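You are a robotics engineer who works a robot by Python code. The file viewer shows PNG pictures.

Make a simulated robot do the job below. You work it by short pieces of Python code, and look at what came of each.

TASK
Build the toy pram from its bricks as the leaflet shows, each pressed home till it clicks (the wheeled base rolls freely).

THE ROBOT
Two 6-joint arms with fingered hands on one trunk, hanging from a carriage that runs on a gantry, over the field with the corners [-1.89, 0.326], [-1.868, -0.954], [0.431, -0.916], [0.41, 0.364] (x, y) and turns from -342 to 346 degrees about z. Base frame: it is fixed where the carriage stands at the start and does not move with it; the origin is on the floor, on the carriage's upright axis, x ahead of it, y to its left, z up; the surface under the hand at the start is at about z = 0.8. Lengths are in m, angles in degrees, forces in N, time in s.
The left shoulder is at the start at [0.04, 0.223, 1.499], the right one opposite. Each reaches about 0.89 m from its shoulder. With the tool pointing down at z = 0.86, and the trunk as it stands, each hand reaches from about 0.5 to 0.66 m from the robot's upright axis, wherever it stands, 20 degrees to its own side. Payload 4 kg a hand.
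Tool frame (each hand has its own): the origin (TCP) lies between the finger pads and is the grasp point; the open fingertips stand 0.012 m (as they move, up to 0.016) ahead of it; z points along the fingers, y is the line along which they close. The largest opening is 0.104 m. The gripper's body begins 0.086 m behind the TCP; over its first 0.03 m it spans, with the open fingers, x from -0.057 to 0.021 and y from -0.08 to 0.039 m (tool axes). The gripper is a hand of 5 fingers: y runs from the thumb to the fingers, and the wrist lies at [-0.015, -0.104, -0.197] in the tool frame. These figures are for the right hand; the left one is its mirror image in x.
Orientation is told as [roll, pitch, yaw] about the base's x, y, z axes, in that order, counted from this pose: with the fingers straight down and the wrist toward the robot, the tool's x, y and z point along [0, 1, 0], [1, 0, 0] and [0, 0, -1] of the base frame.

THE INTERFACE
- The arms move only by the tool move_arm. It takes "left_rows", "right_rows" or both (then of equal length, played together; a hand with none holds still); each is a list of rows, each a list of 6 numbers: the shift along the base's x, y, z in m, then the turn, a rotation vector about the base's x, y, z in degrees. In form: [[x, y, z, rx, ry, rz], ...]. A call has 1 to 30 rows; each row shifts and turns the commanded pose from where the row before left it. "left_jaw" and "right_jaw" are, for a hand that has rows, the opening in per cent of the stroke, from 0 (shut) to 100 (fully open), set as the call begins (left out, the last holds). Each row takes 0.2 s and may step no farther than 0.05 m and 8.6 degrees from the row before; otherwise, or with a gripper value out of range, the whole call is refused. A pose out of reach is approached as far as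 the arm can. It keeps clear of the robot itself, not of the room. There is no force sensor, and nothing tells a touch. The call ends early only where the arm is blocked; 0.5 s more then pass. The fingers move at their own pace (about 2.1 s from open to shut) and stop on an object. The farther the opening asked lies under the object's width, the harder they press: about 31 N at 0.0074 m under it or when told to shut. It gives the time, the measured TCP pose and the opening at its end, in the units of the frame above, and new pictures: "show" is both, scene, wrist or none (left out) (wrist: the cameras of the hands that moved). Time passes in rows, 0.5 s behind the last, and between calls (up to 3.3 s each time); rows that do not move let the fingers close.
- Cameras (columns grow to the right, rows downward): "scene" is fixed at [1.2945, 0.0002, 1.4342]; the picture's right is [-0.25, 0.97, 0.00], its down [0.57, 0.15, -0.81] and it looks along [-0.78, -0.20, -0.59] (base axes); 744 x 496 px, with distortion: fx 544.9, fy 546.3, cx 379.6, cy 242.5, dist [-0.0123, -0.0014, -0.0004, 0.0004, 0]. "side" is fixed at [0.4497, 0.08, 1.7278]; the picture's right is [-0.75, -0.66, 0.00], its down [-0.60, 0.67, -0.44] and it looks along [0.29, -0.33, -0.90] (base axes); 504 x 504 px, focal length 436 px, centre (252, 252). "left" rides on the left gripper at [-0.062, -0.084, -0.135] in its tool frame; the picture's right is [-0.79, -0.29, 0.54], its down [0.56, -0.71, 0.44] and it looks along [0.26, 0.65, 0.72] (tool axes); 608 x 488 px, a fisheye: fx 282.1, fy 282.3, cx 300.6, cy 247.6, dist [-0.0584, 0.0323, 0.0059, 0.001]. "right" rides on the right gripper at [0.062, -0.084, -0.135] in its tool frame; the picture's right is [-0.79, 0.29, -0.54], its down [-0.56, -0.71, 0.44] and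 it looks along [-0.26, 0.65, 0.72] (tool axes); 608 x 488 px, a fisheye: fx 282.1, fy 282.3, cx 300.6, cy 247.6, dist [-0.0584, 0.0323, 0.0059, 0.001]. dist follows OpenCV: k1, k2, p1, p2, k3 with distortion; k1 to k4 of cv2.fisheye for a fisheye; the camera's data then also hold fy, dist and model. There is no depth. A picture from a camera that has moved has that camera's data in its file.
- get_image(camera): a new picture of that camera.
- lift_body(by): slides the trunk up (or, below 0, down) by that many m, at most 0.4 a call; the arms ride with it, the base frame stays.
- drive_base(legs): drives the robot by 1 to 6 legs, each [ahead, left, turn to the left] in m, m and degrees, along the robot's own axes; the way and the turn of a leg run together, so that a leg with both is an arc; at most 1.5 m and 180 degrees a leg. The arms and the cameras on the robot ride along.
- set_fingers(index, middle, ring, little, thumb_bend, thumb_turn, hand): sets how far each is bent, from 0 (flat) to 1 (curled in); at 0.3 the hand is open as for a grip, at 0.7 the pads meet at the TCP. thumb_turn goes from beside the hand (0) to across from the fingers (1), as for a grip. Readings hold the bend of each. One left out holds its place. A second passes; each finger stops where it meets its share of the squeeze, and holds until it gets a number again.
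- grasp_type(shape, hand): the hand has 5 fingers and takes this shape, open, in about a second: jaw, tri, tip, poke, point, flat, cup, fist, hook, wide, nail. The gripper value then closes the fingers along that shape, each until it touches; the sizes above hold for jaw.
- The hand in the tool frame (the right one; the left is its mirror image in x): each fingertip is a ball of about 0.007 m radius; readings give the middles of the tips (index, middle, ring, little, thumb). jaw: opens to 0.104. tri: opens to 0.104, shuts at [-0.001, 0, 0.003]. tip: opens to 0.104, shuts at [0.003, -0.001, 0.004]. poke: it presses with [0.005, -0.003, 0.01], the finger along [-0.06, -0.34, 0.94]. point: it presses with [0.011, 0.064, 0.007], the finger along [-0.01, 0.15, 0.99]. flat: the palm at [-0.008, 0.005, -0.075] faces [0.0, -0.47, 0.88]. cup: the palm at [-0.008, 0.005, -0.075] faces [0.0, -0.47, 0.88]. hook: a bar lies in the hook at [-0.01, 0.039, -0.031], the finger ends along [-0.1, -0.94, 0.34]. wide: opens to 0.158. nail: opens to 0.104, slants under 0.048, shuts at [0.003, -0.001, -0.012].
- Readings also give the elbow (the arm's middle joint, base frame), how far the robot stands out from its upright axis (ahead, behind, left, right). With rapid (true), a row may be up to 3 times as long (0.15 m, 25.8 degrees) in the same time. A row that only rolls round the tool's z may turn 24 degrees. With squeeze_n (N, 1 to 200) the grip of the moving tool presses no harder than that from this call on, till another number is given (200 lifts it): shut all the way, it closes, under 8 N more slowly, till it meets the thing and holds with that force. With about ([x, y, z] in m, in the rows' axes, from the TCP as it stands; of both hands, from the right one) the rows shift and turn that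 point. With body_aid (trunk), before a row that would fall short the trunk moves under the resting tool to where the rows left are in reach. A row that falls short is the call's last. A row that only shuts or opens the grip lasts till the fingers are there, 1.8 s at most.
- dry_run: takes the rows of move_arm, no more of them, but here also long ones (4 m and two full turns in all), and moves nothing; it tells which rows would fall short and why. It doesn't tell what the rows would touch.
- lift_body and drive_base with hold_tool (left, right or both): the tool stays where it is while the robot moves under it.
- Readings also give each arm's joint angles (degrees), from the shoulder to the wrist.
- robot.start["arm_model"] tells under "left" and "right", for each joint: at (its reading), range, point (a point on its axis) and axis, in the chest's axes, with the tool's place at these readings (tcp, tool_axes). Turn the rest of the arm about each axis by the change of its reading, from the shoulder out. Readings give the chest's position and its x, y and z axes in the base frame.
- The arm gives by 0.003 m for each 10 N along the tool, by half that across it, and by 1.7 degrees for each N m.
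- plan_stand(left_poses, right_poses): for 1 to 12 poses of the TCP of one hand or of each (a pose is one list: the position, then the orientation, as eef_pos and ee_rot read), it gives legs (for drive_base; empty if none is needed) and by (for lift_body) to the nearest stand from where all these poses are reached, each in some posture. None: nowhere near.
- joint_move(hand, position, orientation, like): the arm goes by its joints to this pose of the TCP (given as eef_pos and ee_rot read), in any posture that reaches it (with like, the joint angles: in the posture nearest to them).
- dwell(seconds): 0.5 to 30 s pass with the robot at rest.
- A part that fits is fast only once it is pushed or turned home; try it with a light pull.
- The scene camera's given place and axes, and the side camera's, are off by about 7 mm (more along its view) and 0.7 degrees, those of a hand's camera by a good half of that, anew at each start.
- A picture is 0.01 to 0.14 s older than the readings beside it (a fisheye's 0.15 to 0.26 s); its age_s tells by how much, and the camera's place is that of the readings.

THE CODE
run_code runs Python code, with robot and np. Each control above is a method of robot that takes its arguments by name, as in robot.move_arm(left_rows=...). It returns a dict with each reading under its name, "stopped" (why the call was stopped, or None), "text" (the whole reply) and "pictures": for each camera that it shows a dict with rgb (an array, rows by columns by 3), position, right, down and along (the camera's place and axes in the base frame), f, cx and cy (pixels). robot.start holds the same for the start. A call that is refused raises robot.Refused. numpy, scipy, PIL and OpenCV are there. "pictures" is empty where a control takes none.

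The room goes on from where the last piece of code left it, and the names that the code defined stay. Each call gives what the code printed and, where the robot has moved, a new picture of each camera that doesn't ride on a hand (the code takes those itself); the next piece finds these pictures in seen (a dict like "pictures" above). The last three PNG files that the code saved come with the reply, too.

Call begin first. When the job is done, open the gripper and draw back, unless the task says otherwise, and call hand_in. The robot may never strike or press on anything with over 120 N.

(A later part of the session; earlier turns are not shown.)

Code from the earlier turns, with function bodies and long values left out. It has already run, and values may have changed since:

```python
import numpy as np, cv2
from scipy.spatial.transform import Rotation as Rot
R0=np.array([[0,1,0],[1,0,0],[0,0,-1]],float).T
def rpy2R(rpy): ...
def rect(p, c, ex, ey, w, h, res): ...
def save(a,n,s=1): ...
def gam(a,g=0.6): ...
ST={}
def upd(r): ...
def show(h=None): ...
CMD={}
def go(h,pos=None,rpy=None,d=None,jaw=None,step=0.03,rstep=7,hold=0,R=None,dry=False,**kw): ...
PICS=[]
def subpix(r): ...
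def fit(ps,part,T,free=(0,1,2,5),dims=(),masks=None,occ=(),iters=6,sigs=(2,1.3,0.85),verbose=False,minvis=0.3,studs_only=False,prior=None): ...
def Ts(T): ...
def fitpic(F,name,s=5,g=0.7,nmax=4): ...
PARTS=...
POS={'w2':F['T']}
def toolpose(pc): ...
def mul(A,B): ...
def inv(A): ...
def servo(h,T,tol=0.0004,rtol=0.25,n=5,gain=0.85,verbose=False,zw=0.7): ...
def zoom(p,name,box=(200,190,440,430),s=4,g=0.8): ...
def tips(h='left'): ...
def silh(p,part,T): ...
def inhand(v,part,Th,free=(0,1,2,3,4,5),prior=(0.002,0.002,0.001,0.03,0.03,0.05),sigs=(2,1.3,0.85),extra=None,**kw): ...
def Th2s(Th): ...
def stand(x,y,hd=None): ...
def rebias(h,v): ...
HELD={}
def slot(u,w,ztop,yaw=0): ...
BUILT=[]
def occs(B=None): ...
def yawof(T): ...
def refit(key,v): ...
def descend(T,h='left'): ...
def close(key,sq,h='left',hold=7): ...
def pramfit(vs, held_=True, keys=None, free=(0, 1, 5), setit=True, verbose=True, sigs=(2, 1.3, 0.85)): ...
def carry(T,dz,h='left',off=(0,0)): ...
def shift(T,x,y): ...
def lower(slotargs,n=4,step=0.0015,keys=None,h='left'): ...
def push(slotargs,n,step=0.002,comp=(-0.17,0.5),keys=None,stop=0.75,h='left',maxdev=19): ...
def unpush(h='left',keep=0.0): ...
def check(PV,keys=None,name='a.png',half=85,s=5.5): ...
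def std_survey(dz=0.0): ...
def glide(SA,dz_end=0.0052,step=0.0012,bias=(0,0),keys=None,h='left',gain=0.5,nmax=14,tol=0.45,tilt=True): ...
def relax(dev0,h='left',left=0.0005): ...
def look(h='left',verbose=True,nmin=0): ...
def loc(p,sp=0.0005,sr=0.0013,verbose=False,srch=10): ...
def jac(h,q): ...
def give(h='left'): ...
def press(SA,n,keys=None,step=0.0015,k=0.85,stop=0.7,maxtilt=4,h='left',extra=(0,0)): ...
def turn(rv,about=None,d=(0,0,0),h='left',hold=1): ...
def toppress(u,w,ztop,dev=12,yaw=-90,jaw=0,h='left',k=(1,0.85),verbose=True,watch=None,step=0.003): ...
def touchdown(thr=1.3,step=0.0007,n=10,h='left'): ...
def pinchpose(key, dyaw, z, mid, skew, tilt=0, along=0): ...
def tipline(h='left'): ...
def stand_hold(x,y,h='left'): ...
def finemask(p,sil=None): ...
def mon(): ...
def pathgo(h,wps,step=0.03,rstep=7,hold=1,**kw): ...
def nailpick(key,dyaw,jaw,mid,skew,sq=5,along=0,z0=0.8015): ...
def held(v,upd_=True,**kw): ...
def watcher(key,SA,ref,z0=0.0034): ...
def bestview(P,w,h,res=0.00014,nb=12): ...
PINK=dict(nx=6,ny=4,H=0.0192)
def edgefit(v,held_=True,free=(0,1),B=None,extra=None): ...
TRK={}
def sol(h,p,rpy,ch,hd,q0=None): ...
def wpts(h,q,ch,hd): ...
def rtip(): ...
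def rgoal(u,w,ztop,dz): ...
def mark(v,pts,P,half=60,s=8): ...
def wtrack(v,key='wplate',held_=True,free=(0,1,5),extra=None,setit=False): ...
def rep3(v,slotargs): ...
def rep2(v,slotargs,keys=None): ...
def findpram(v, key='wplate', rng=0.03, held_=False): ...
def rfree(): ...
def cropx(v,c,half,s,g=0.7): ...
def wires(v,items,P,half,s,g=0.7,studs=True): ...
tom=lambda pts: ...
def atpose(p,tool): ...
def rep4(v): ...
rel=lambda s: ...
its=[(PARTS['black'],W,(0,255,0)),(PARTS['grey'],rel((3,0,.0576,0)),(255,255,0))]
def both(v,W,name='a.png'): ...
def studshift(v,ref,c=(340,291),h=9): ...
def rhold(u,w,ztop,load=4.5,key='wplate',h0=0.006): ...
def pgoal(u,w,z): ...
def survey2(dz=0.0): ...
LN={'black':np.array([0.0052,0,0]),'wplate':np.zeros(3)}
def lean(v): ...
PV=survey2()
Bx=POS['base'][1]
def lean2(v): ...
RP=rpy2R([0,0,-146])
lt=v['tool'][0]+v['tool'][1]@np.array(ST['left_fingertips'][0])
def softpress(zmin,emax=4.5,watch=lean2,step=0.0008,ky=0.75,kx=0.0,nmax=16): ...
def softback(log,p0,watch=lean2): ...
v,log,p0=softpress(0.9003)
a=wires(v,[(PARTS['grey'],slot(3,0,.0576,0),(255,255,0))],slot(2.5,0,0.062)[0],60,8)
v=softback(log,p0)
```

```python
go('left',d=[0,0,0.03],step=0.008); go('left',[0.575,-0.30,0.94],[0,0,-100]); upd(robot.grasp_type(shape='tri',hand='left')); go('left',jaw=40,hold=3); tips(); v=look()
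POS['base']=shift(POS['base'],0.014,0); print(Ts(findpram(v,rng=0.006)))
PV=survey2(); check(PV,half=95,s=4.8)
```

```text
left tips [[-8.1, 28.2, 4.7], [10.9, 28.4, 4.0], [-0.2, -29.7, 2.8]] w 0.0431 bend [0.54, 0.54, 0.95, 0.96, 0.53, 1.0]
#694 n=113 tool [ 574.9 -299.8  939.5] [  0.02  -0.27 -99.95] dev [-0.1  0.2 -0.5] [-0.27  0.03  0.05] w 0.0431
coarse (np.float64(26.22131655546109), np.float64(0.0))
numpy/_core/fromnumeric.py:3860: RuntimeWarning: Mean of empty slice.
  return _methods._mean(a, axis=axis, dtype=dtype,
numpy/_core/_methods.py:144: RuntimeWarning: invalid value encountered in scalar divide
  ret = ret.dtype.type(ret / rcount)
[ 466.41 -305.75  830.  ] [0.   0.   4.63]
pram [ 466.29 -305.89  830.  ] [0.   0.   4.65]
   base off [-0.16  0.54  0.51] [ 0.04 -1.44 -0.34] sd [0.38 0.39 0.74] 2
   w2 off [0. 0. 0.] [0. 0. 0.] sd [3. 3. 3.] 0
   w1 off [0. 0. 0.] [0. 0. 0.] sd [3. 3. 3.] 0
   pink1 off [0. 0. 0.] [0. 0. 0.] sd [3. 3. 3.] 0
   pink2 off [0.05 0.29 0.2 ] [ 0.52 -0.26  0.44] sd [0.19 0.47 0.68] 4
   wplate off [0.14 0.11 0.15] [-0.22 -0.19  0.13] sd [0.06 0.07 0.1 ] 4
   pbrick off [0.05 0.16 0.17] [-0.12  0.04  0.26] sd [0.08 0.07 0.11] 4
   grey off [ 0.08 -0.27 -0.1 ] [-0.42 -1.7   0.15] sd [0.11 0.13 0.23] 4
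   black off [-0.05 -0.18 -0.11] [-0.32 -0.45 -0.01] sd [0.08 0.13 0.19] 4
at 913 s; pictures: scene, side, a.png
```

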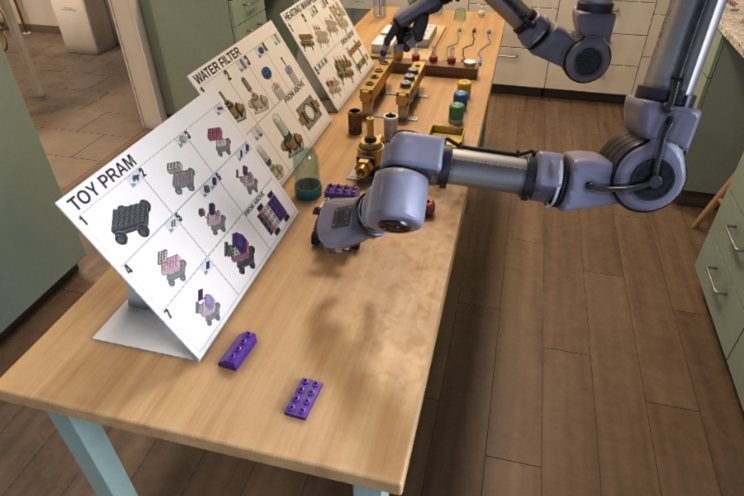

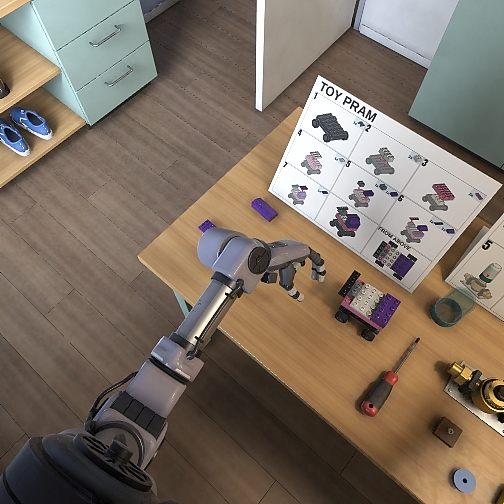

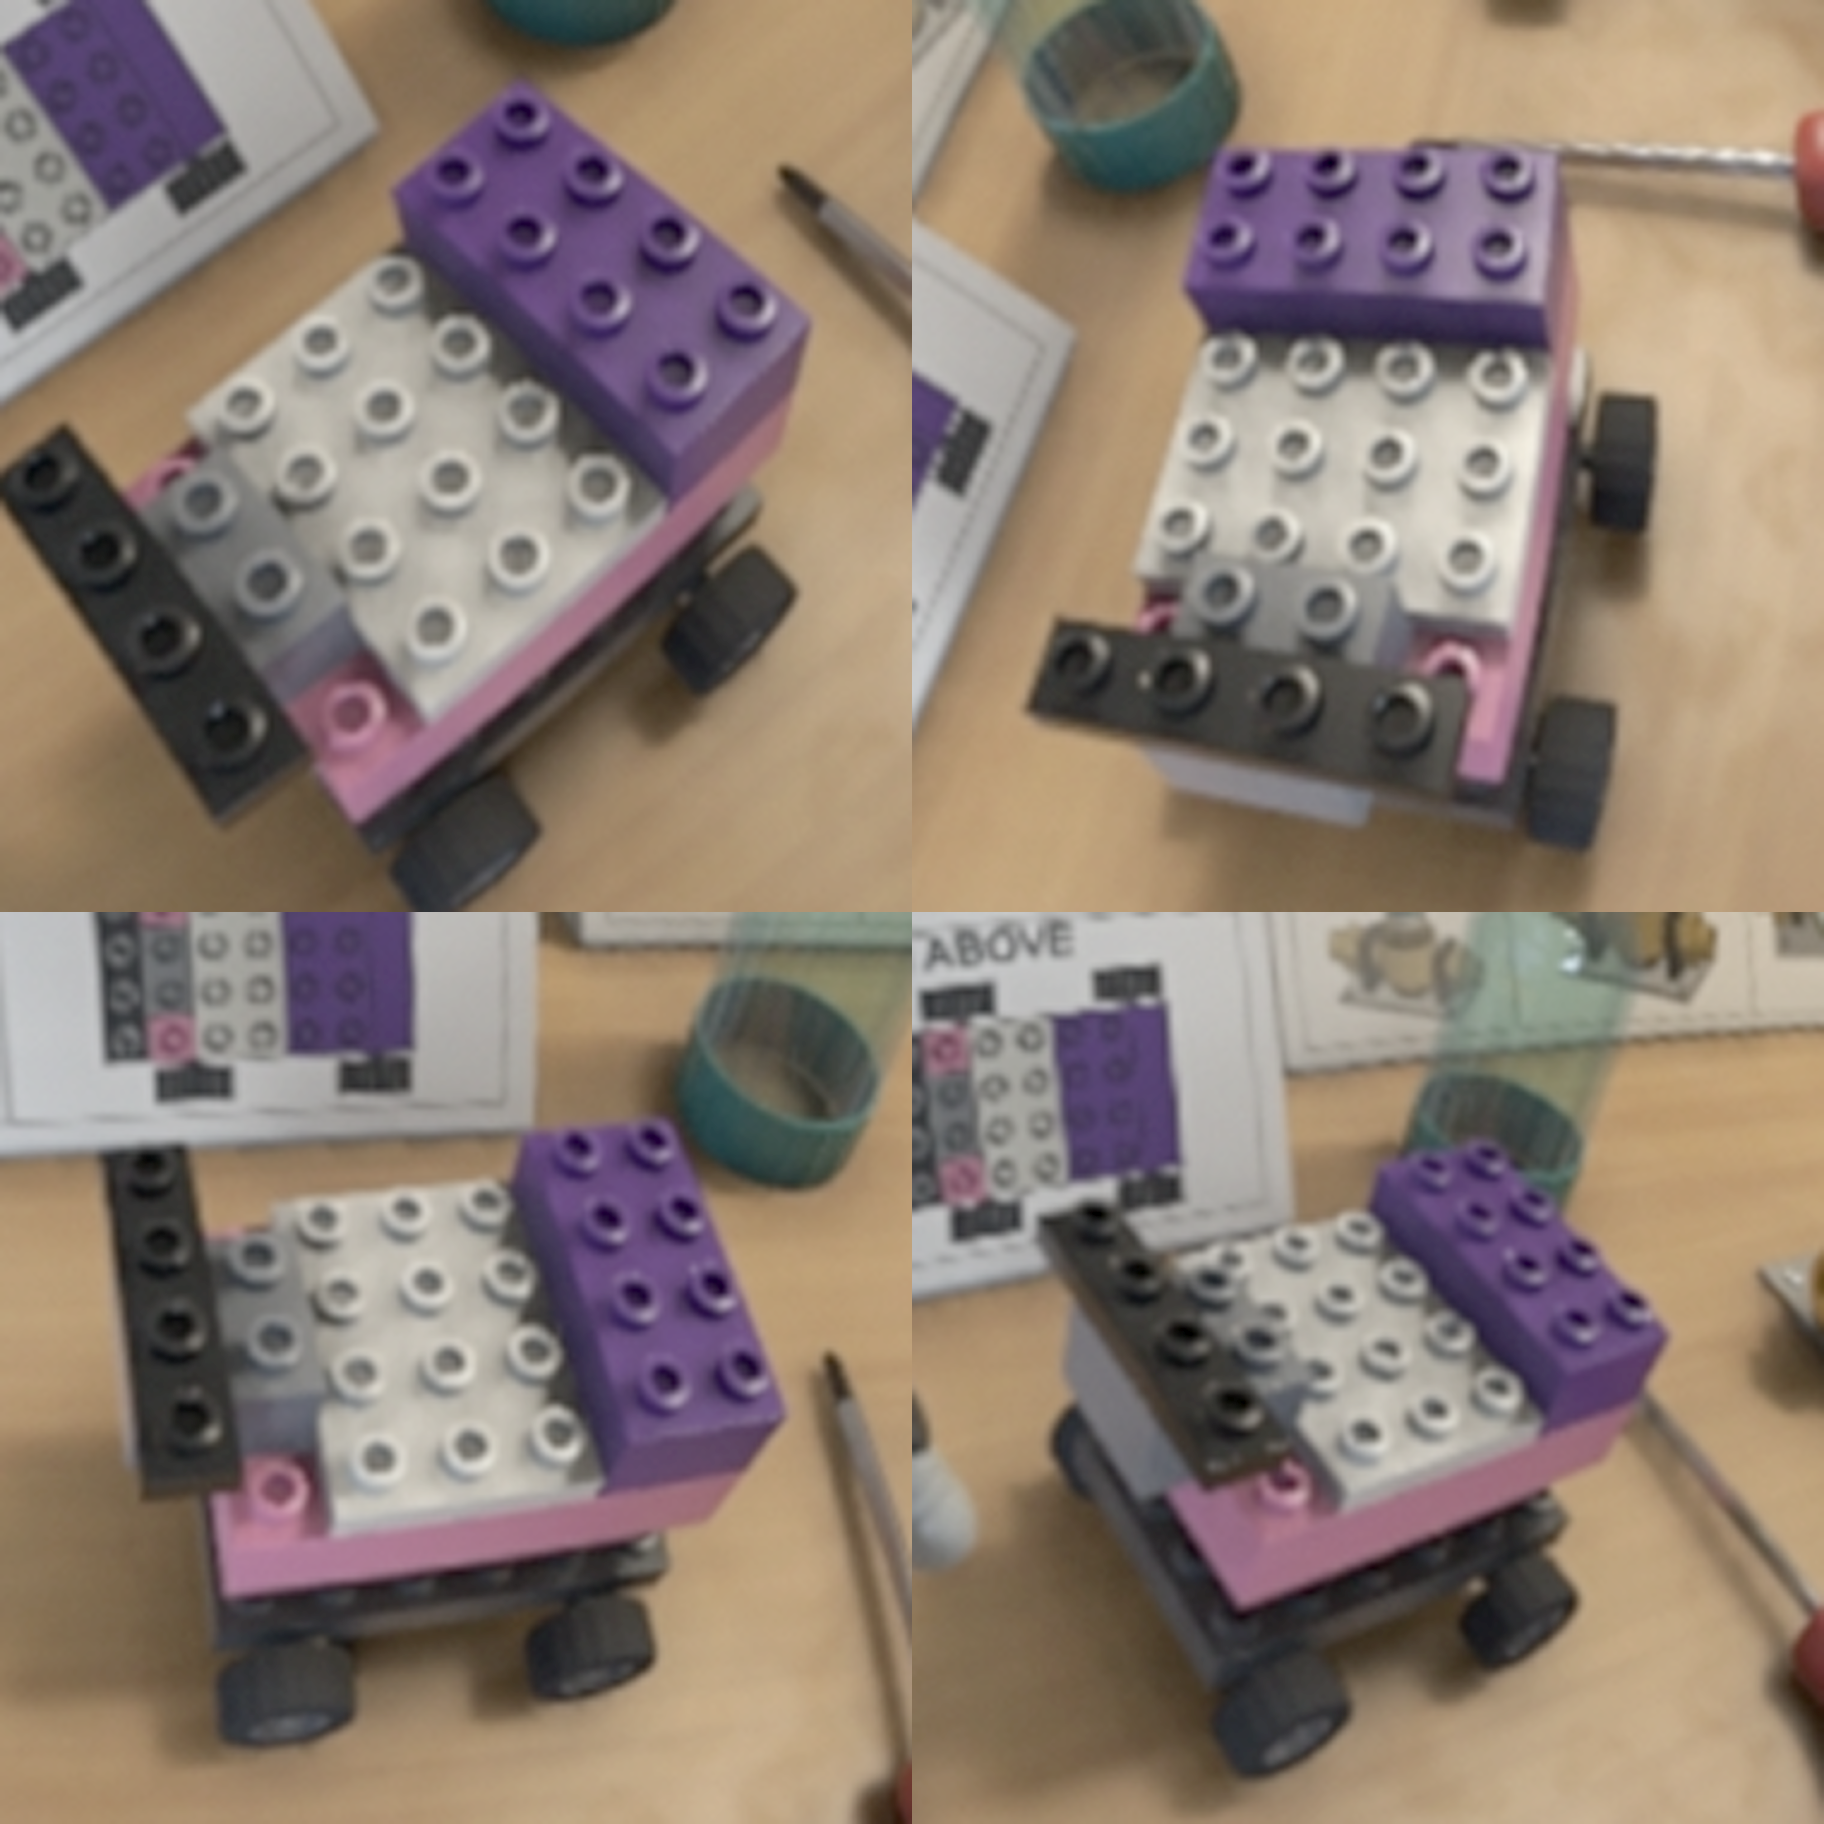

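```python
print(Ts(POS['slope']),Ts(POS['pplate']))
for ch,hd in (([0.36,0.17,1.42],-90),([0.40,0.15,1.42],-90),([0.36,0.15,1.42],-80),([0.38,0.12,1.42],-85)):
    for z in (0.8145,0.92):
        q,e,m=sol('left',[0.803,-0.3605,z],[0,0,-4.3],ch,hd,[20,0,0,60,-40,-70,90]); print(ch,hd,z,q.round(),round(e,4),round(m),wpts('left',q,ch,hd)[5:].round(3).tolist())
```

```text
[ 802.68 -362.52  816.7 ] [ 0.    0.   -4.28] [ 857.86 -231.24  803.9 ] [ 0.    0.   -2.52]
[0.36, 0.17, 1.42] -90 0.8145 [ 29.   6.   0.  36. -35. -64.  98.] 0.0 29 [[0.7, -0.338, 1.012], [0.733, -0.34, 0.968]]
[0.36, 0.17, 1.42] -90 0.92 [ 23.   8.   0.  65. -30. -84.  85.] 0.0 31 [[0.7, -0.338, 1.117], [0.733, -0.34, 1.073]]
[0.4, 0.15, 1.42] -90 0.8145 [ 22.   3.   0.  47. -37. -70.  98.] 0.0 26 [[0.7, -0.338, 1.012], [0.733, -0.34, 0.968]]
[0.4, 0.15, 1.42] -90 0.92 [ 19.   3.   0.  72. -34. -88.  85.] 0.0 26 [[0.7, -0.338, 1.117], [0.733, -0.34, 1.073]]
[0.36, 0.15, 1.42] -80 0.8145 [ 36.  -2.   0.  23. -45. -58. 101.] 0.0 21 [[0.7, -0.338, 1.012], [0.733, -0.34, 0.968]]
[0.36, 0.15, 1.42] -80 0.92 [ 28.  -2.   0.  58. -39. -79.  82.] 0.0 21 [[0.7, -0.338, 1.117], [0.733, -0.34, 1.073]]
[0.38, 0.12, 1.42] -85 0.8145 [ 21.   1.   0.  49. -39. -68.  95.] 0.0 24 [[0.7, -0.338, 1.012], [0.733, -0.34, 0.968]]
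[0.38, 0.12, 1.42] -85 0.92 [ 18.   1.   0.  73. -36. -85.  81.] 0.0 24 [[0.7, -0.338, 1.117], [0.733, -0.34, 1.073]]
at 913 s; pictures: none, as the robot has not moved
```

```python
go('left',[0.62,-0.22,0.96],[0,0,-80],jaw=78)
stand(0.39,0.15,-90); show()
go('left',[0.76,-0.30,0.94],[0,0,-50],hold=1); v=look(); rebias('left',v); refit('slope',v); refit('pplate',v)
go('left',[0.79,-0.33,0.93],[0,0,-20],hold=1); v=look(); save(gam(v['rgb'],0.8),'b.png',1.3)
R=rpy2R([0,0,yawof(POS['slope'])]); c=POS['slope'][0]+R@np.array([0.002,0,0])
go('left',[c[0],c[1],0.87],R=R,hold=1,step=0.015); v=look(); F=refit('slope',v)
go('left',[c[0],c[1],0.84],R=R,hold=2,step=0.01); v=look(); F=refit('slope',v); fitpic(F,'c.png'); zoom(v,'a.png'); tips()
```

```text
chest [0.388, 0.1483, 1.419] [0.3875, 0.1491, -90.1]
left [0.6511, -0.314, 0.9603] [-0.1, 0.2, -89.7] w 0.078 tri q [-1.8, -2.2, 0.0, 113.0, -1.9, -74.4, -0.6]
right [0.1322, -0.253, 1.0423] [0.2, 0.0, -87.7] w 0.0 point q [-5.3, -3.3, 0.0, 133.9, -1.0, -91.5, -4.0]
chest [0.388, 0.1483, 1.419] [0.3875, 0.1491, -90.1] t 917.8
#699 n=47 tool [ 758.3 -299.6  940.8] [ -0.21   0.42 -49.88] dev [-1.7  0.4  0.8] [0.19 0.44 0.12] w 0.078
refit slope [ 802.92 -362.46  816.7 ] [ 0.    0.   -3.84] shift [0.24 0.07 0.  ]
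refit pplate [ 857.86 -231.24  803.9 ] [ 0.    0.   -2.52] shift [0. 0. 0.]
#700 n=23 tool [ 789.8 -329.3  928. ] [ -0.03  -0.13 -20.16] dev [-0.2  0.7 -2. ] [-0.08 -0.11 -0.16] w 0.078
#701 n=12 tool [ 804.1 -358.4  867.5] [ 0.41 -0.21 -3.8 ] dev [ 1.   2.1 -2.5] [ 0.4  -0.24  0.04] w 0.078
refit slope [ 802.74 -362.38  816.7 ] [ 0.    0.   -4.28] shift [-0.18  0.07  0.  ]
#702 n=9 tool [ 804.2 -359.8  838.8] [ 0.25 -0.36 -3.98] dev [ 1.1  0.7 -1.2] [ 0.23 -0.38 -0.14] w 0.078
refit slope [ 802.87 -362.45  816.7 ] [ 0.    0.   -4.29] shift [ 0.13 -0.06  0.  ]
left tips [[-9.6, 47.3, 3.1], [10.1, 47.2, 3.7], [0.5, -48.8, 3.5]] w 0.078 bend [0.39, 0.39, 0.95, 0.96, 0.4, 0.99]
at 924 s; pictures: scene, side, b.png, c.png, a.png
```

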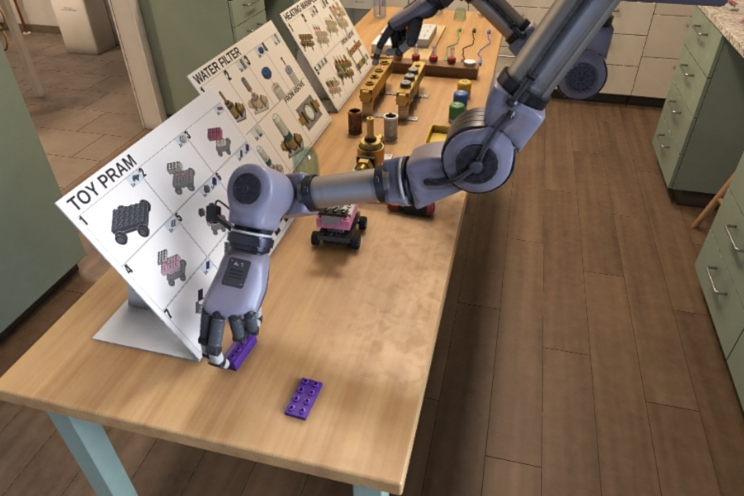

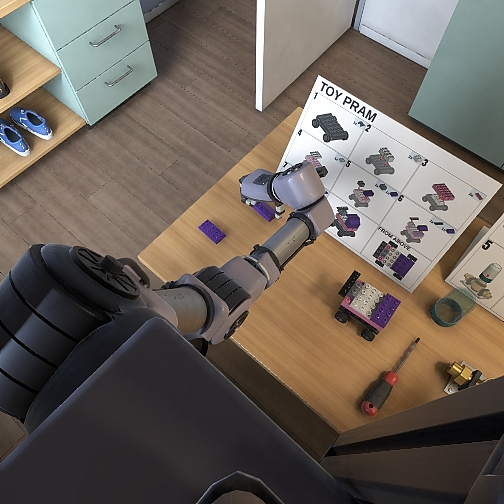

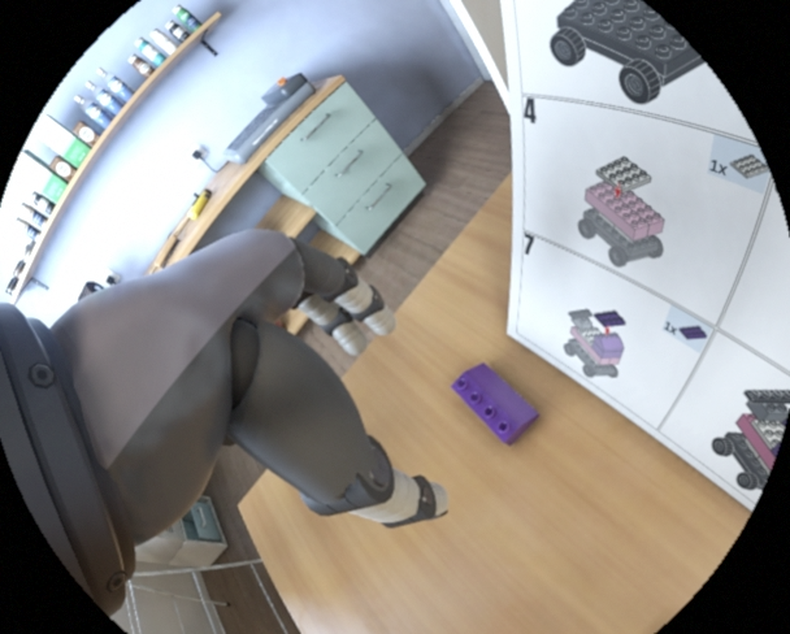

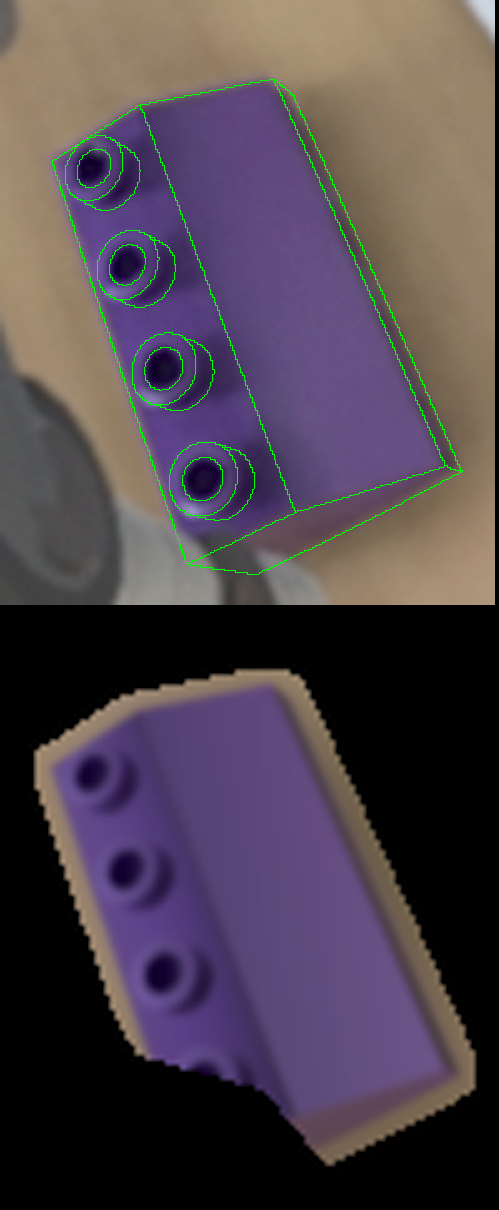

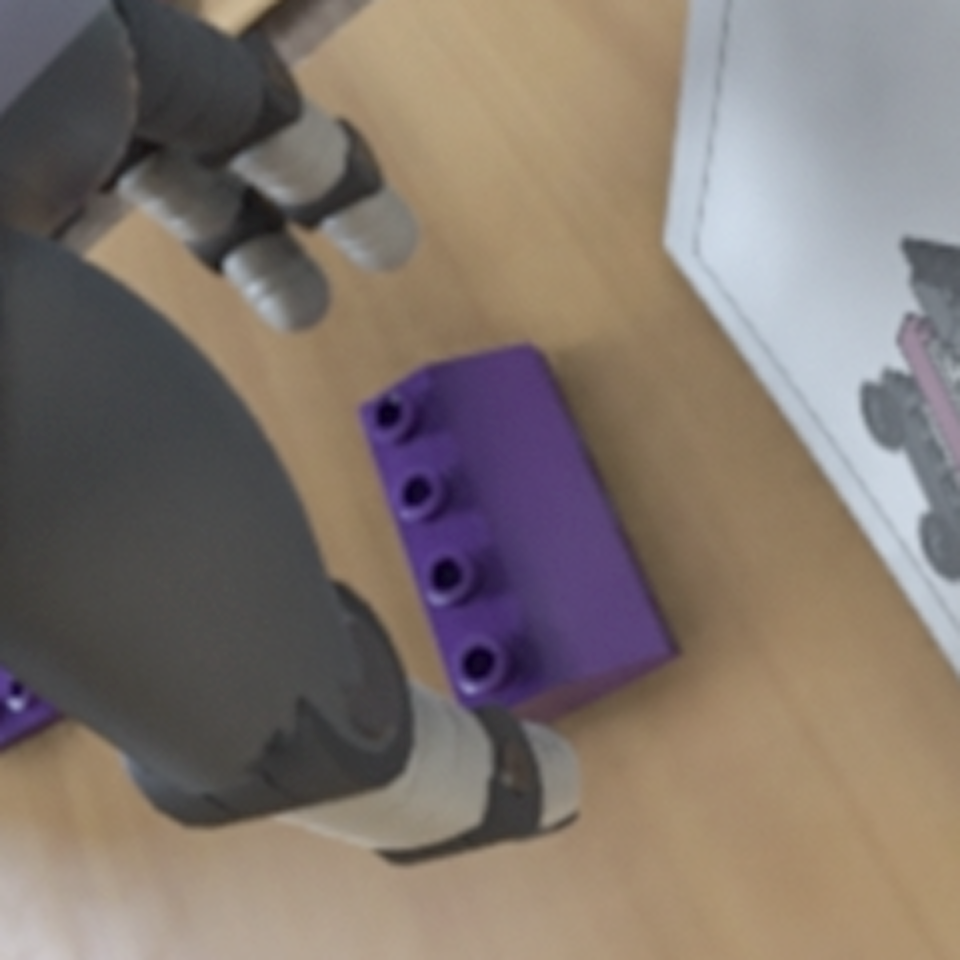

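```python
R=rpy2R([0,0,yawof(POS['slope'])]); c=POS['slope'][0]+R@np.array([0.0025,0,0]); T=(np.array([c[0],c[1],0.8138]),R)
go('left',d=T[0]-v['tool'][0]+[0,0,0.003],step=0.006,hold=1); v=servo('left',T,tol=0.0008,rtol=0.8,n=2)
v=close('slope',25); a=zoom(v,None,s=3)
go('left',d=[0,0.002,0.02],step=0.006,hold=1); v=look(); held(v,sigs=(2,1.3,0.85)); print('lifted',Th2s(HELD['Th'])); b=zoom(v,None,s=3); save(np.hstack([a,b]),'a.png'); fitpic(HELD['F'],'b.png')
```

```text
servo 1 left over [0.34 0.22 0.71] [-0.21 -0.09 -0.26] dev [1.  1.  0.2] n 9
#705 n=9 tool [ 802.7 -360.3  812.6] [ 0.1   0.23 -4.02] dev [ 1.1  0.9 -0.3] [ 0.42 -0.13  0.12] w 0.0527
left tips [[-9.1, 35.9, 4.9], [10.2, 37.1, 3.4], [0.5, -35.0, 3.5]] w 0.0527 bend [0.48, 0.47, 1.0, 1.0, 0.53, 1.0]
before [-2.15  0.27 -4.14] [-0.1  -0.23 -0.27]
after [-0.82  1.76 -2.73] [ 1.3  -1.01 -1.78]
#706 n=9 tool [ 802.6 -357.2  831.9] [ 0.11  0.14 -3.97] dev [ 0.9  1.9 -0.9] [ 0.43 -0.23  0.17] w 0.0527
lifted [-1.32  1.75 -2.54] [ 1.97 -1.4  -1.1 ]
at 930 s; pictures: scene, side, a.png, b.png
```

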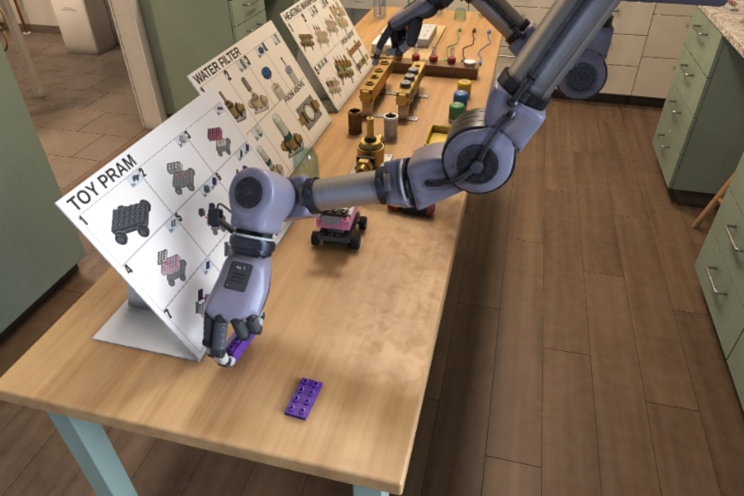

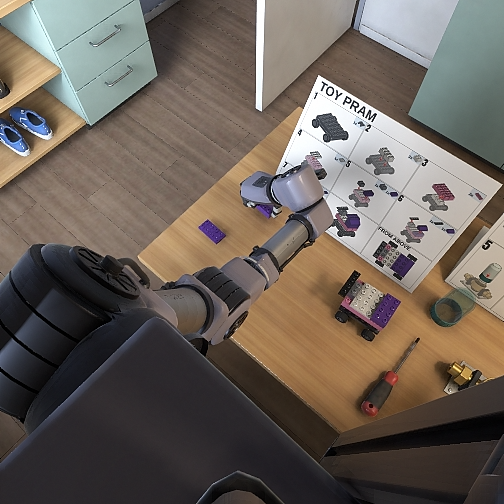

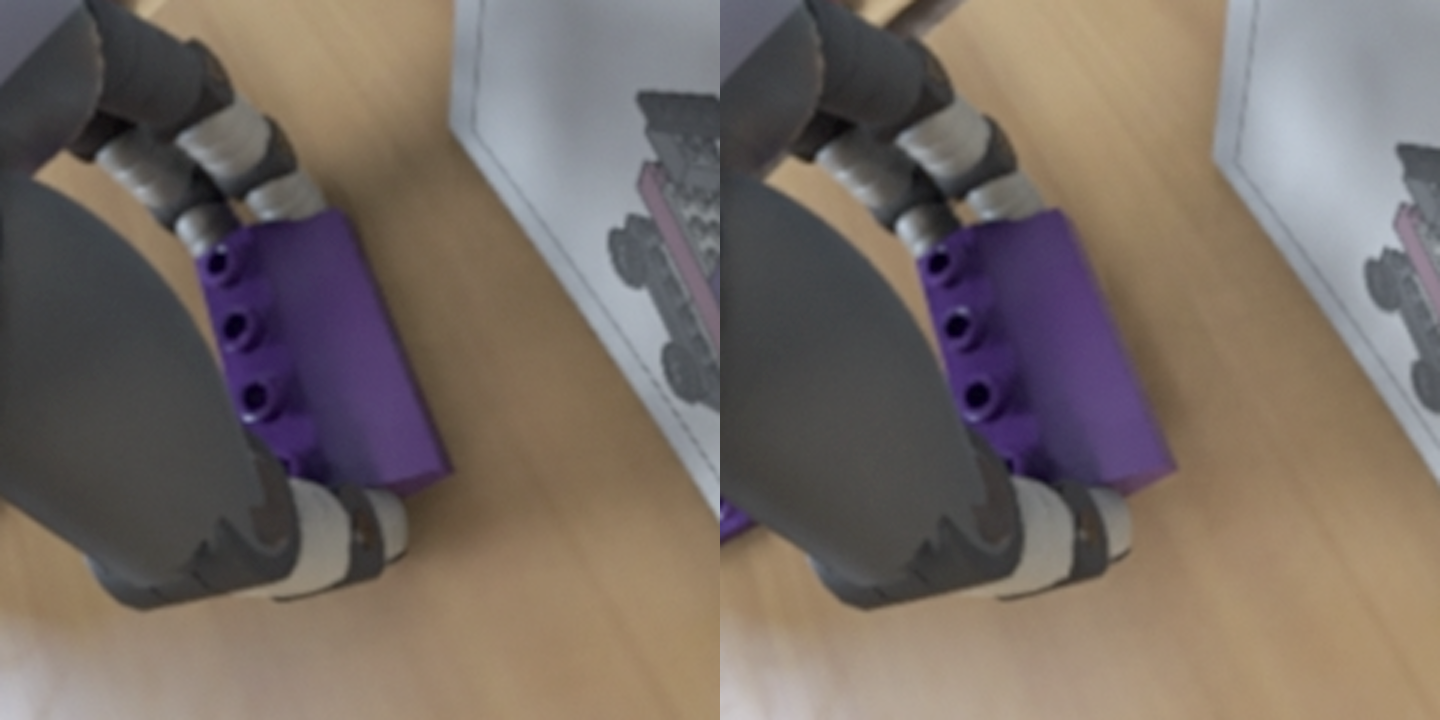

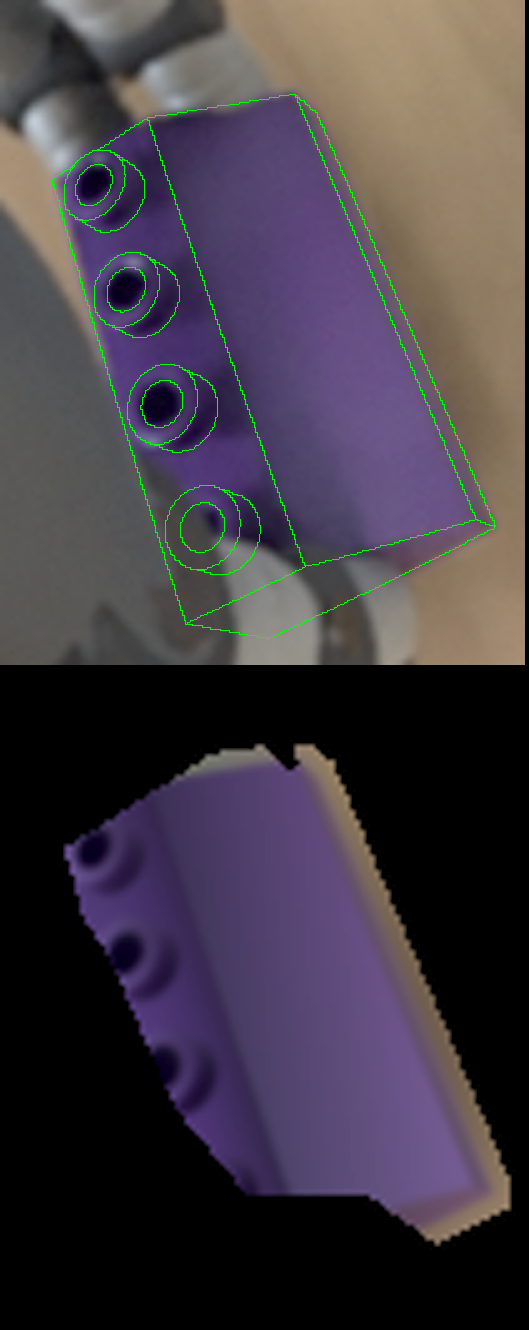

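```python
v5=loc(PICS[705]); v5['tool']=toolpose(v5); v5['raw']=PICS[705]
F=fit([v5],PARTS['slope'],POS['slope'],masks=[finemask(PICS[705],silh(v5,PARTS['slope'],POS['slope']))],free=(0,1,5),minvis=0.1,sigs=(2,1.3,0.85)); ThS=mul(inv(v5['tool']),F['T']); print('on table',Th2s(ThS),F['res'])
TP=(0.002,0.002,0.0002,0.004,0.004,0.05)
F=inhand(v,PARTS['slope'],ThS,prior=TP,sigs=(1.3,0.85)); print('lifted',Th2s(F['T']),F['res']); HELD['Th']=F['T']; ThS=F['T']
go('left',d=[0,0.03,0.06]); go('left',[0.74,-0.25,0.965],[0,0,-50]); go('left',[0.68,-0.24,0.97],[0,0,-85])
stand(0.205,0.21,-90); show()
SA=(-2,0,0.0768,-90)
go('left',[0.50,-0.27,0.96],[0,0,-85],hold=1); v=look(); rebias('left',v); F=inhand(v,PARTS['slope'],ThS,prior=TP,sigs=(1.3,0.85)); print(Th2s(F['T'])); held(v); print(Th2s(HELD['Th'])); HELD['Th']=F['T']
v1=carry(slot(*SA),0.035,off=(0.035,0)); B=pramfit([v1],keys=['pbrick']); zoom(v1,'a.png',box=(200,190,480,450),s=3.5)
```

```text
on table [-1.23  1.06 -4.14] [-0.09 -0.24 -1.68] [4.9]
lifted [-1.7   0.94 -4.05] [ 0.   -0.27 -0.85] [5.4]
chest [0.2088, 0.2081, 1.4193] [0.2097, 0.2069, -90.1]
left [0.5017, -0.1774, 0.9692] [0.2, -0.4, -84.9] w 0.0527 tri q [-15.2, 3.8, 0.0, 126.0, -1.0, -73.7, 7.3]
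right [-0.0481, -0.1946, 1.0433] [0.1, 0.0, -87.7] w 0.0 point q [-5.3, -3.4, 0.0, 133.9, -1.0, -91.5, -4.0]
chest [0.2088, 0.2081, 1.4193] [0.2097, 0.2069, -90.1] t 935.9
#707 n=113 tool [ 500.4 -267.8  958.7] [  0.15  -0.25 -84.73] dev [ 0.4  2.2 -1.3] [-0.23 -0.17  0.27] w 0.0523
[-2.1   0.88 -3.98] [ 0.09 -0.24 -0.91]
[-1.88  1.13 -3.43] [ 1.44 -0.38 -0.99]
#708 n=84 tool [ 471.3 -305.6  939.1] [  0.04   0.3  -84.75] dev [ 0.1 -1.1  1.3] [ 0.07 -0.12 -0.31] w 0.0524
    pbrick [-0.22  0.28  0.  ] 0.03 sd [0.09 0.08] 0.18
  pram [ 466.04 -305.61  830.  ] [0.   0.   4.68] moved [-0.22  0.3 ] 0.03
at 938 s; pictures: scene, side, a.png
```

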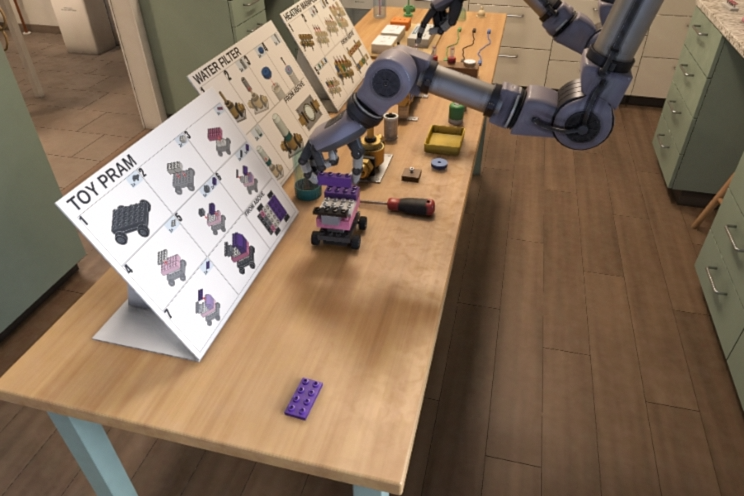

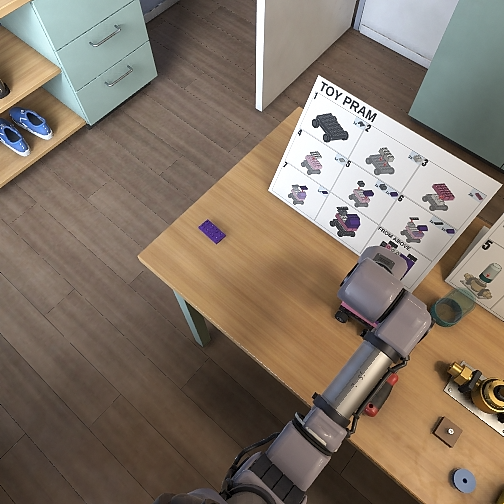

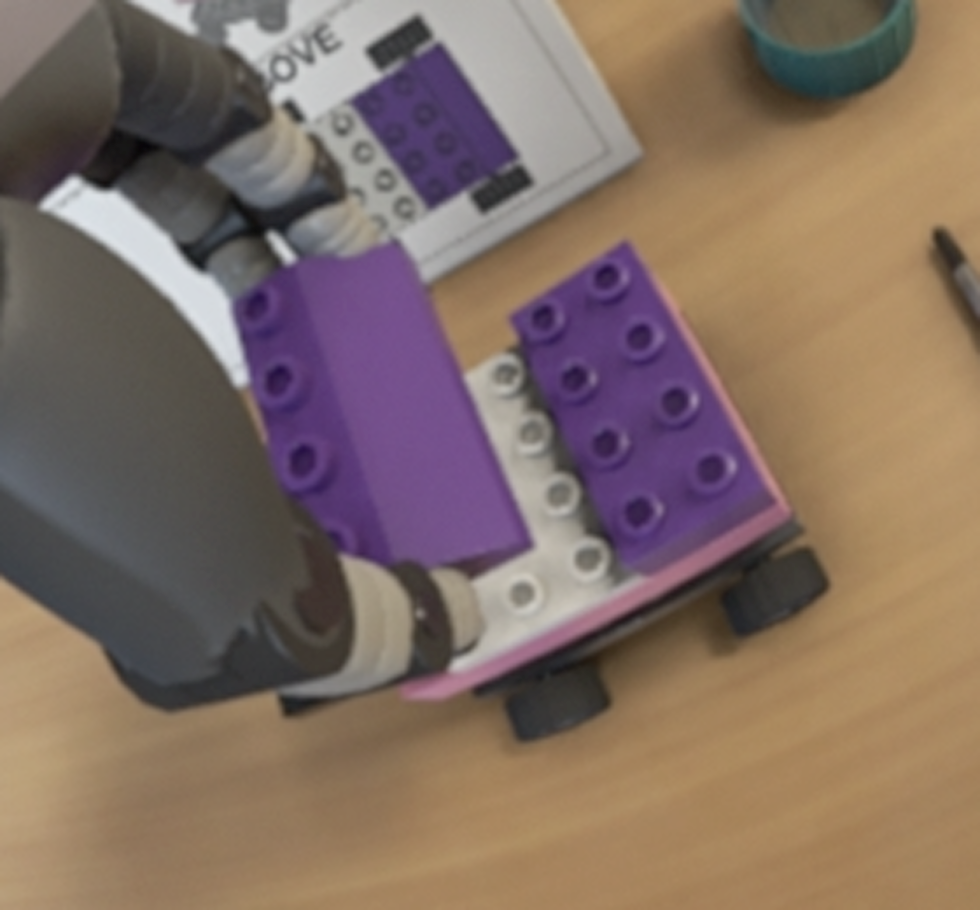

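```python
_held0=globals().get('_held0',held)
def held(v,upd_=True,**kw):
    if HELD.get('lock') is None: return _held0(v,upd_,**kw)
    L=HELD['lock']; Th=HELD['Th']; e=Rot.from_matrix(R0@Th[1]).as_euler('xyz',degrees=True); eL=Rot.from_matrix(R0@L[1]).as_euler('xyz',degrees=True)
    T0=(np.array([Th[0][0],Th[0][1],L[0][2]]),R0.T@Rot.from_euler('xyz',[eL[0],eL[1],e[2]],degrees=True).as_matrix())
    G=inhand(v,HELD['part'],T0,prior=TP,sigs=(1.3,0.85),studs_only=HELD.get('so',False),extra=HELD.get('extra')); HELD['Th']=G['T']; HELD['F']=G; return mul(v['tool'],G['T'])
HELD['lock']=ThS; held(v1); print(Th2s(HELD['Th'])); TRK.clear()
v=carry(slot(*SA),0.02); rep2(v,SA,'edge')
v=carry(slot(*SA),0.011)
v=glide(SA,dz_end=0.0055,bias=(0,0.1),keys='edge',step=0.0015,nmax=9,tol=0.4)
fitpic(HELD['F'],'b.png'); zoom(v,'a.png',box=(200,190,440,440))
```

```text
[-1.88  1.06 -3.97] [ 0.13 -0.37 -0.84]
#709 n=77 tool [ 435.4 -306.9  922.6] [  0.09   0.31 -84.21] dev [-0.5  0.1 -0.2] [-0.04 -0.22  0.26] w 0.0524
#709 n77 rel [ 0.94 -0.31 19.72] zlock 20.8 [ 0.1 -0.2  0.3] dev [-0.5  0.1 -0.2] inhand [-1.85  0.96 -3.89] [ 0.16 -0.24 -0.84] pram [-1.4  0.4] -0.0
#710 n=78 tool [ 435.4 -306.4  914.3] [ -0.4    0.32 -84.19] dev [-0.5  0.7  0.4] [0.05 0.25 0.29] w 0.0524
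#711 n78 rel [ 0.81  0.28 11.44] zlock 11.8 [0.1 0.3 0.3] dev [-0. -0.  0.] inhand [-1.96  0.92 -3.9 ] [ 0.06 -0.19 -0.83] pram [-1.5  0.4] -0.0
#712 n78 rel [ 0.22 -0.24 10.71] zlock 11.14 [0.1 0.3 0.2] dev [-0.1 -0.5  0.8] inhand [-1.91  0.92 -3.88] [ 0.14 -0.18 -0.88] pram [-1.4  0.3] -0.0
#713 n77 rel [ 0.41 -0.08  9.33] zlock 9.74 [0.1 0.2 0.3] dev [ 0.1 -0.5  0.9] inhand [-1.88  0.92 -3.92] [ 0.17 -0.19 -0.78] pram [-1.5  0.3] -0.0
#714 n77 rel [-0.44 -0.15  6.47] zlock 6.27 [0.1 0.3 0.3] dev [-0.6 -0.6 -0.5] inhand [-1.96  0.97 -3.92] [ 0.05 -0.21 -0.8 ] pram [-1.6  0.4] -0.0
#715 n77 rel [-0.62 -0.13  6.33] zlock 5.97 [0.  0.3 0.3] dev [-0.8 -0.8  0.4] inhand [-1.96  0.97 -3.91] [ 0.05 -0.23 -0.84] pram [-1.4  0.2] -0.0
#716 n76 rel [-0.44 -0.24  5.08] zlock 4.98 [-0.   0.4  0.3] dev [-1.  -1.1 -0.1] inhand [-1.94  0.99 -3.9 ] [ 0.03 -0.22 -0.8 ] pram [-1.5  0.2] -0.0
#717 n76 rel [-1.26 -0.01  4.37] zlock 3.38 [-0.1  0.3  0.3] dev [-0.3 -1.1 -0.8] inhand [-2.03  0.96 -3.96] [ 0.06 -0.25 -0.83] pram [0.1 0.3] -0.0
#718 n77 rel [-1.62  1.42  5.29] zlock 2.51 [0.  0.3 0.2] dev [-1.2  0.1 -0.5] inhand [-1.97  0.94 -3.94] [ 0.05 -0.25 -0.91] pram [0.4 0.2] -0.0
#719 n78 rel [-0.54  0.62  5.84] zlock 4.76 [0.1 0.3 0.4] dev [-1.1  0.1  0.1] inhand [-1.91  0.99 -3.89] [ 0.1  -0.18 -0.76] pram [0.3 0.3] -0.0
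at 945 s; pictures: scene, side, b.png, a.png
```

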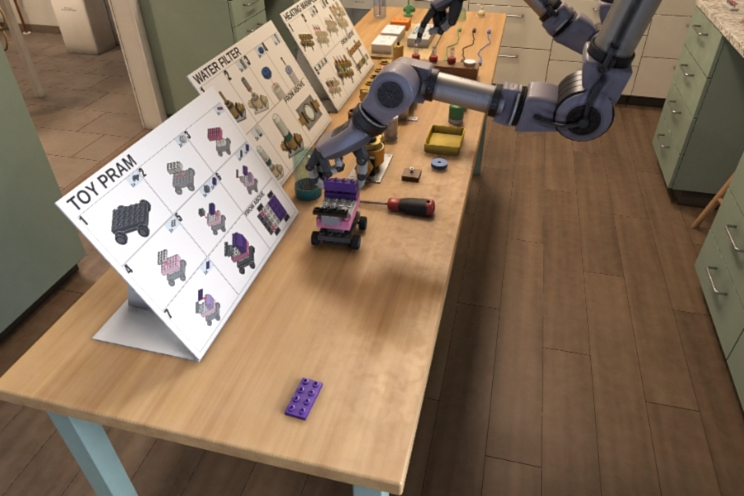

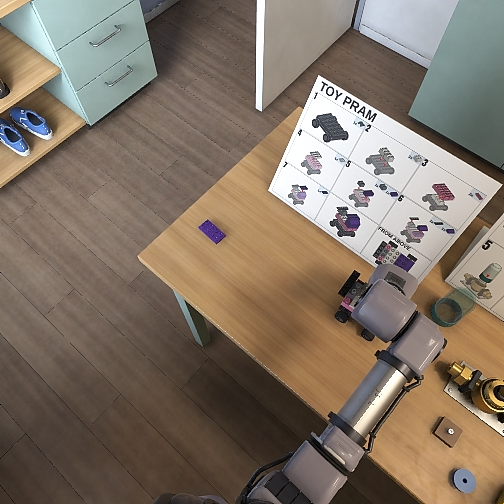

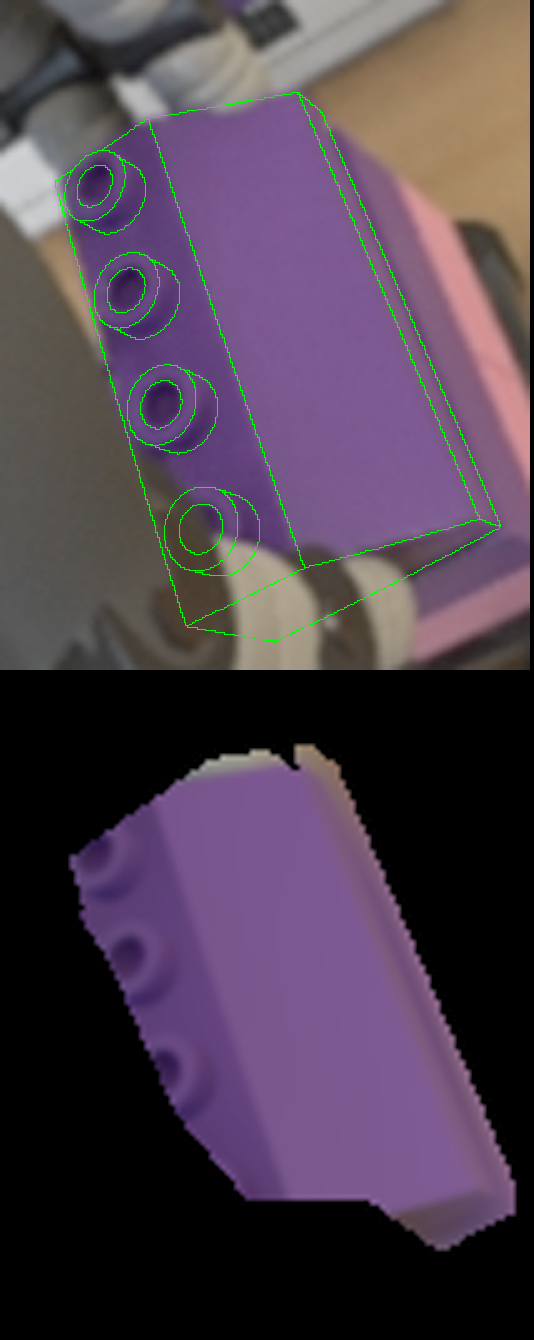

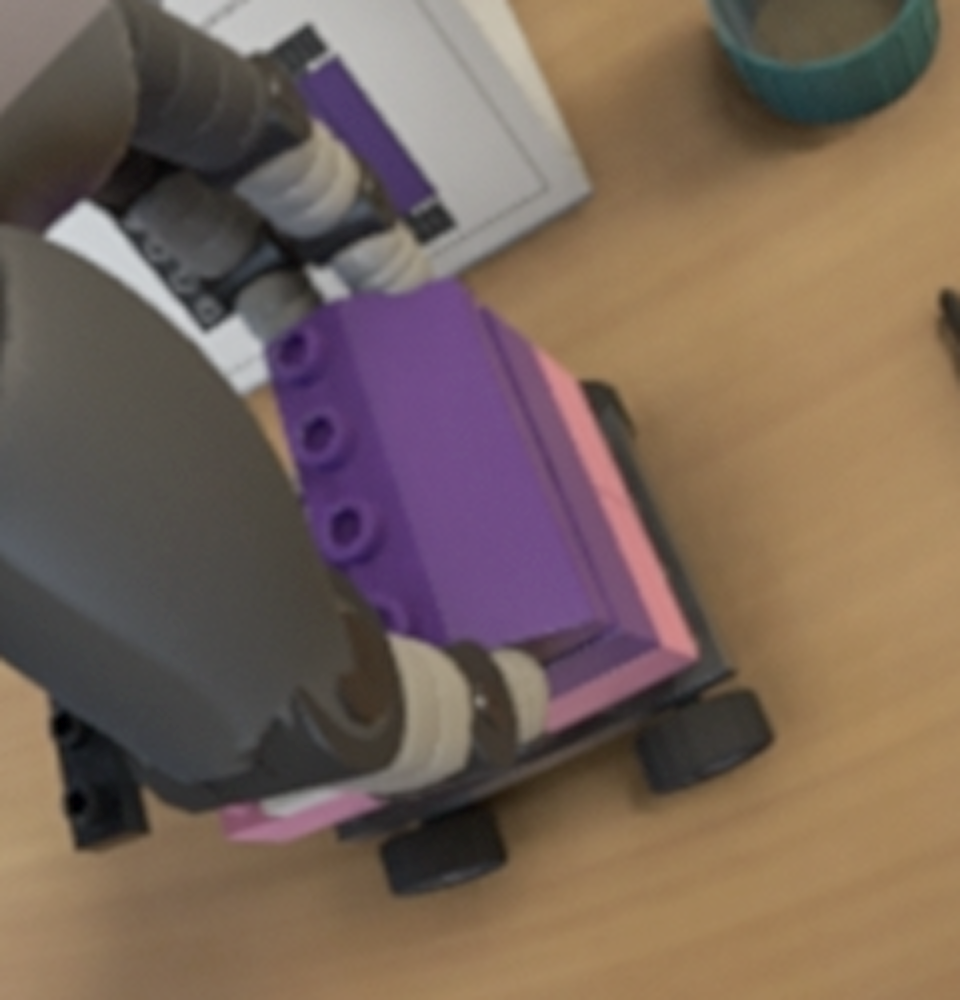

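```python
src='''
def cornertrack(v,ref,u=-2.85,w=1.9,z=0.0215,hw=0.013,srch=0.005,B=None):
    B=POS['base'] if B is None else B; c=mul(B,(np.array([u*.016,w*.016,z]),np.eye(3)))[0]; ex,ey=B[1][:,0],-B[1][:,1]; res=0.0002
    f=lambda a:cv2.GaussianBlur(a[...,0].astype(np.float32)-0.5*a[...,2],(0,0),1.5)
    a=rect(ref,c,ex,ey,2*hw,2*hw,res); b=rect(v,c,ex,ey,2*(hw+srch),2*(hw+srch),res); TRK['ab']=(a,b)
    s_,mx=subpix(cv2.matchTemplate(f(b),f(a),cv2.TM_CCOEFF_NORMED))
    if s_ is None: return None,0
    d=(s_-srch/res)*res*[1,-1]; return d,mx
'''
open('lib37.py','w').write(src); exec(src)
ref=loc(PICS[710])
for i in (708,709,711,713,715,716,717,718,719):
    x=loc(PICS[i]); d,mx=cornertrack(x,ref); print(i,None if d is None else (d*1e3).round(2),round(mx,3))
a,b=TRK['ab']; save(np.hstack([np.pad(a,((25,25),(25,25),(0,0))),b]),'b.png',3)
its=[(PINK,slot(0,0,.0384,0),(0,255,0)),(PARTS['pbrick'],slot(-2,0,.0576,90),(255,255,0))]
save(np.hstack([wires(x,its,slot(-3,1,0.045)[0],50,8,studs=False) for x in (ref,v)]),'a.png')
```

```text
Traceback (most recent call last):
  File "code148", line 13, in <module>
    x=loc(PICS[i]); d,mx=cornertrack(x,ref); print(i,None if d is None else (d*1e3).round(2),round(mx,3))
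                         ~~~~~~~~~~~^^^^^^^
cv2.error: OpenCV(4.12.0) /io/opencv/modules/imgproc/src/templmatch.cpp:1168: error: (-215:Assertion failed) (depth == CV_8U || depth == CV_32F) && type == _templ.type() && _img.dims() <= 2 in function 'matchTemplate'
at 945 s; pictures: none, as the robot has not moved
```

```python
src=src.replace("a[...,0].astype(np.float32)-0.5*a[...,2]","(a[...,0]-0.5*a[...,2]).astype(np.float32)")
open('lib37.py','w').write(src); exec(src)
for i in (708,709,711,713,715,716,717,718,719):
    x=loc(PICS[i]); d,mx=cornertrack(x,ref); print(i,None if d is None else (d*1e3).round(2),round(mx,3))
a,b=TRK['ab']; save(np.hstack([np.pad(a,((25,25),(25,25),(0,0))),b]),'b.png',3)
its=[(PINK,slot(0,0,.0384,0),(0,255,0)),(PARTS['pbrick'],slot(-2,0,.0576,90),(255,255,0))]
save(np.hstack([wires(x,its,slot(-3,1,0.045)[0],50,8,studs=False) for x in (ref,v)]),'a.png')
```

```text
708 [-2.41 -0.01] 0.601
709 [ 0.08 -0.03] 0.997
711 [-0.01 -0.  ] 1.0
713 [ 0.02 -0.03] 0.998
715 [ 0.12 -0.06] 0.995
716 [ 0.06 -0.04] 0.995
717 [ 0.43 -0.02] 0.995
718 [ 0.48 -0.04] 0.992
719 [ 0.39 -0.  ] 0.997
at 945 s; pictures: b.png, a.png
```

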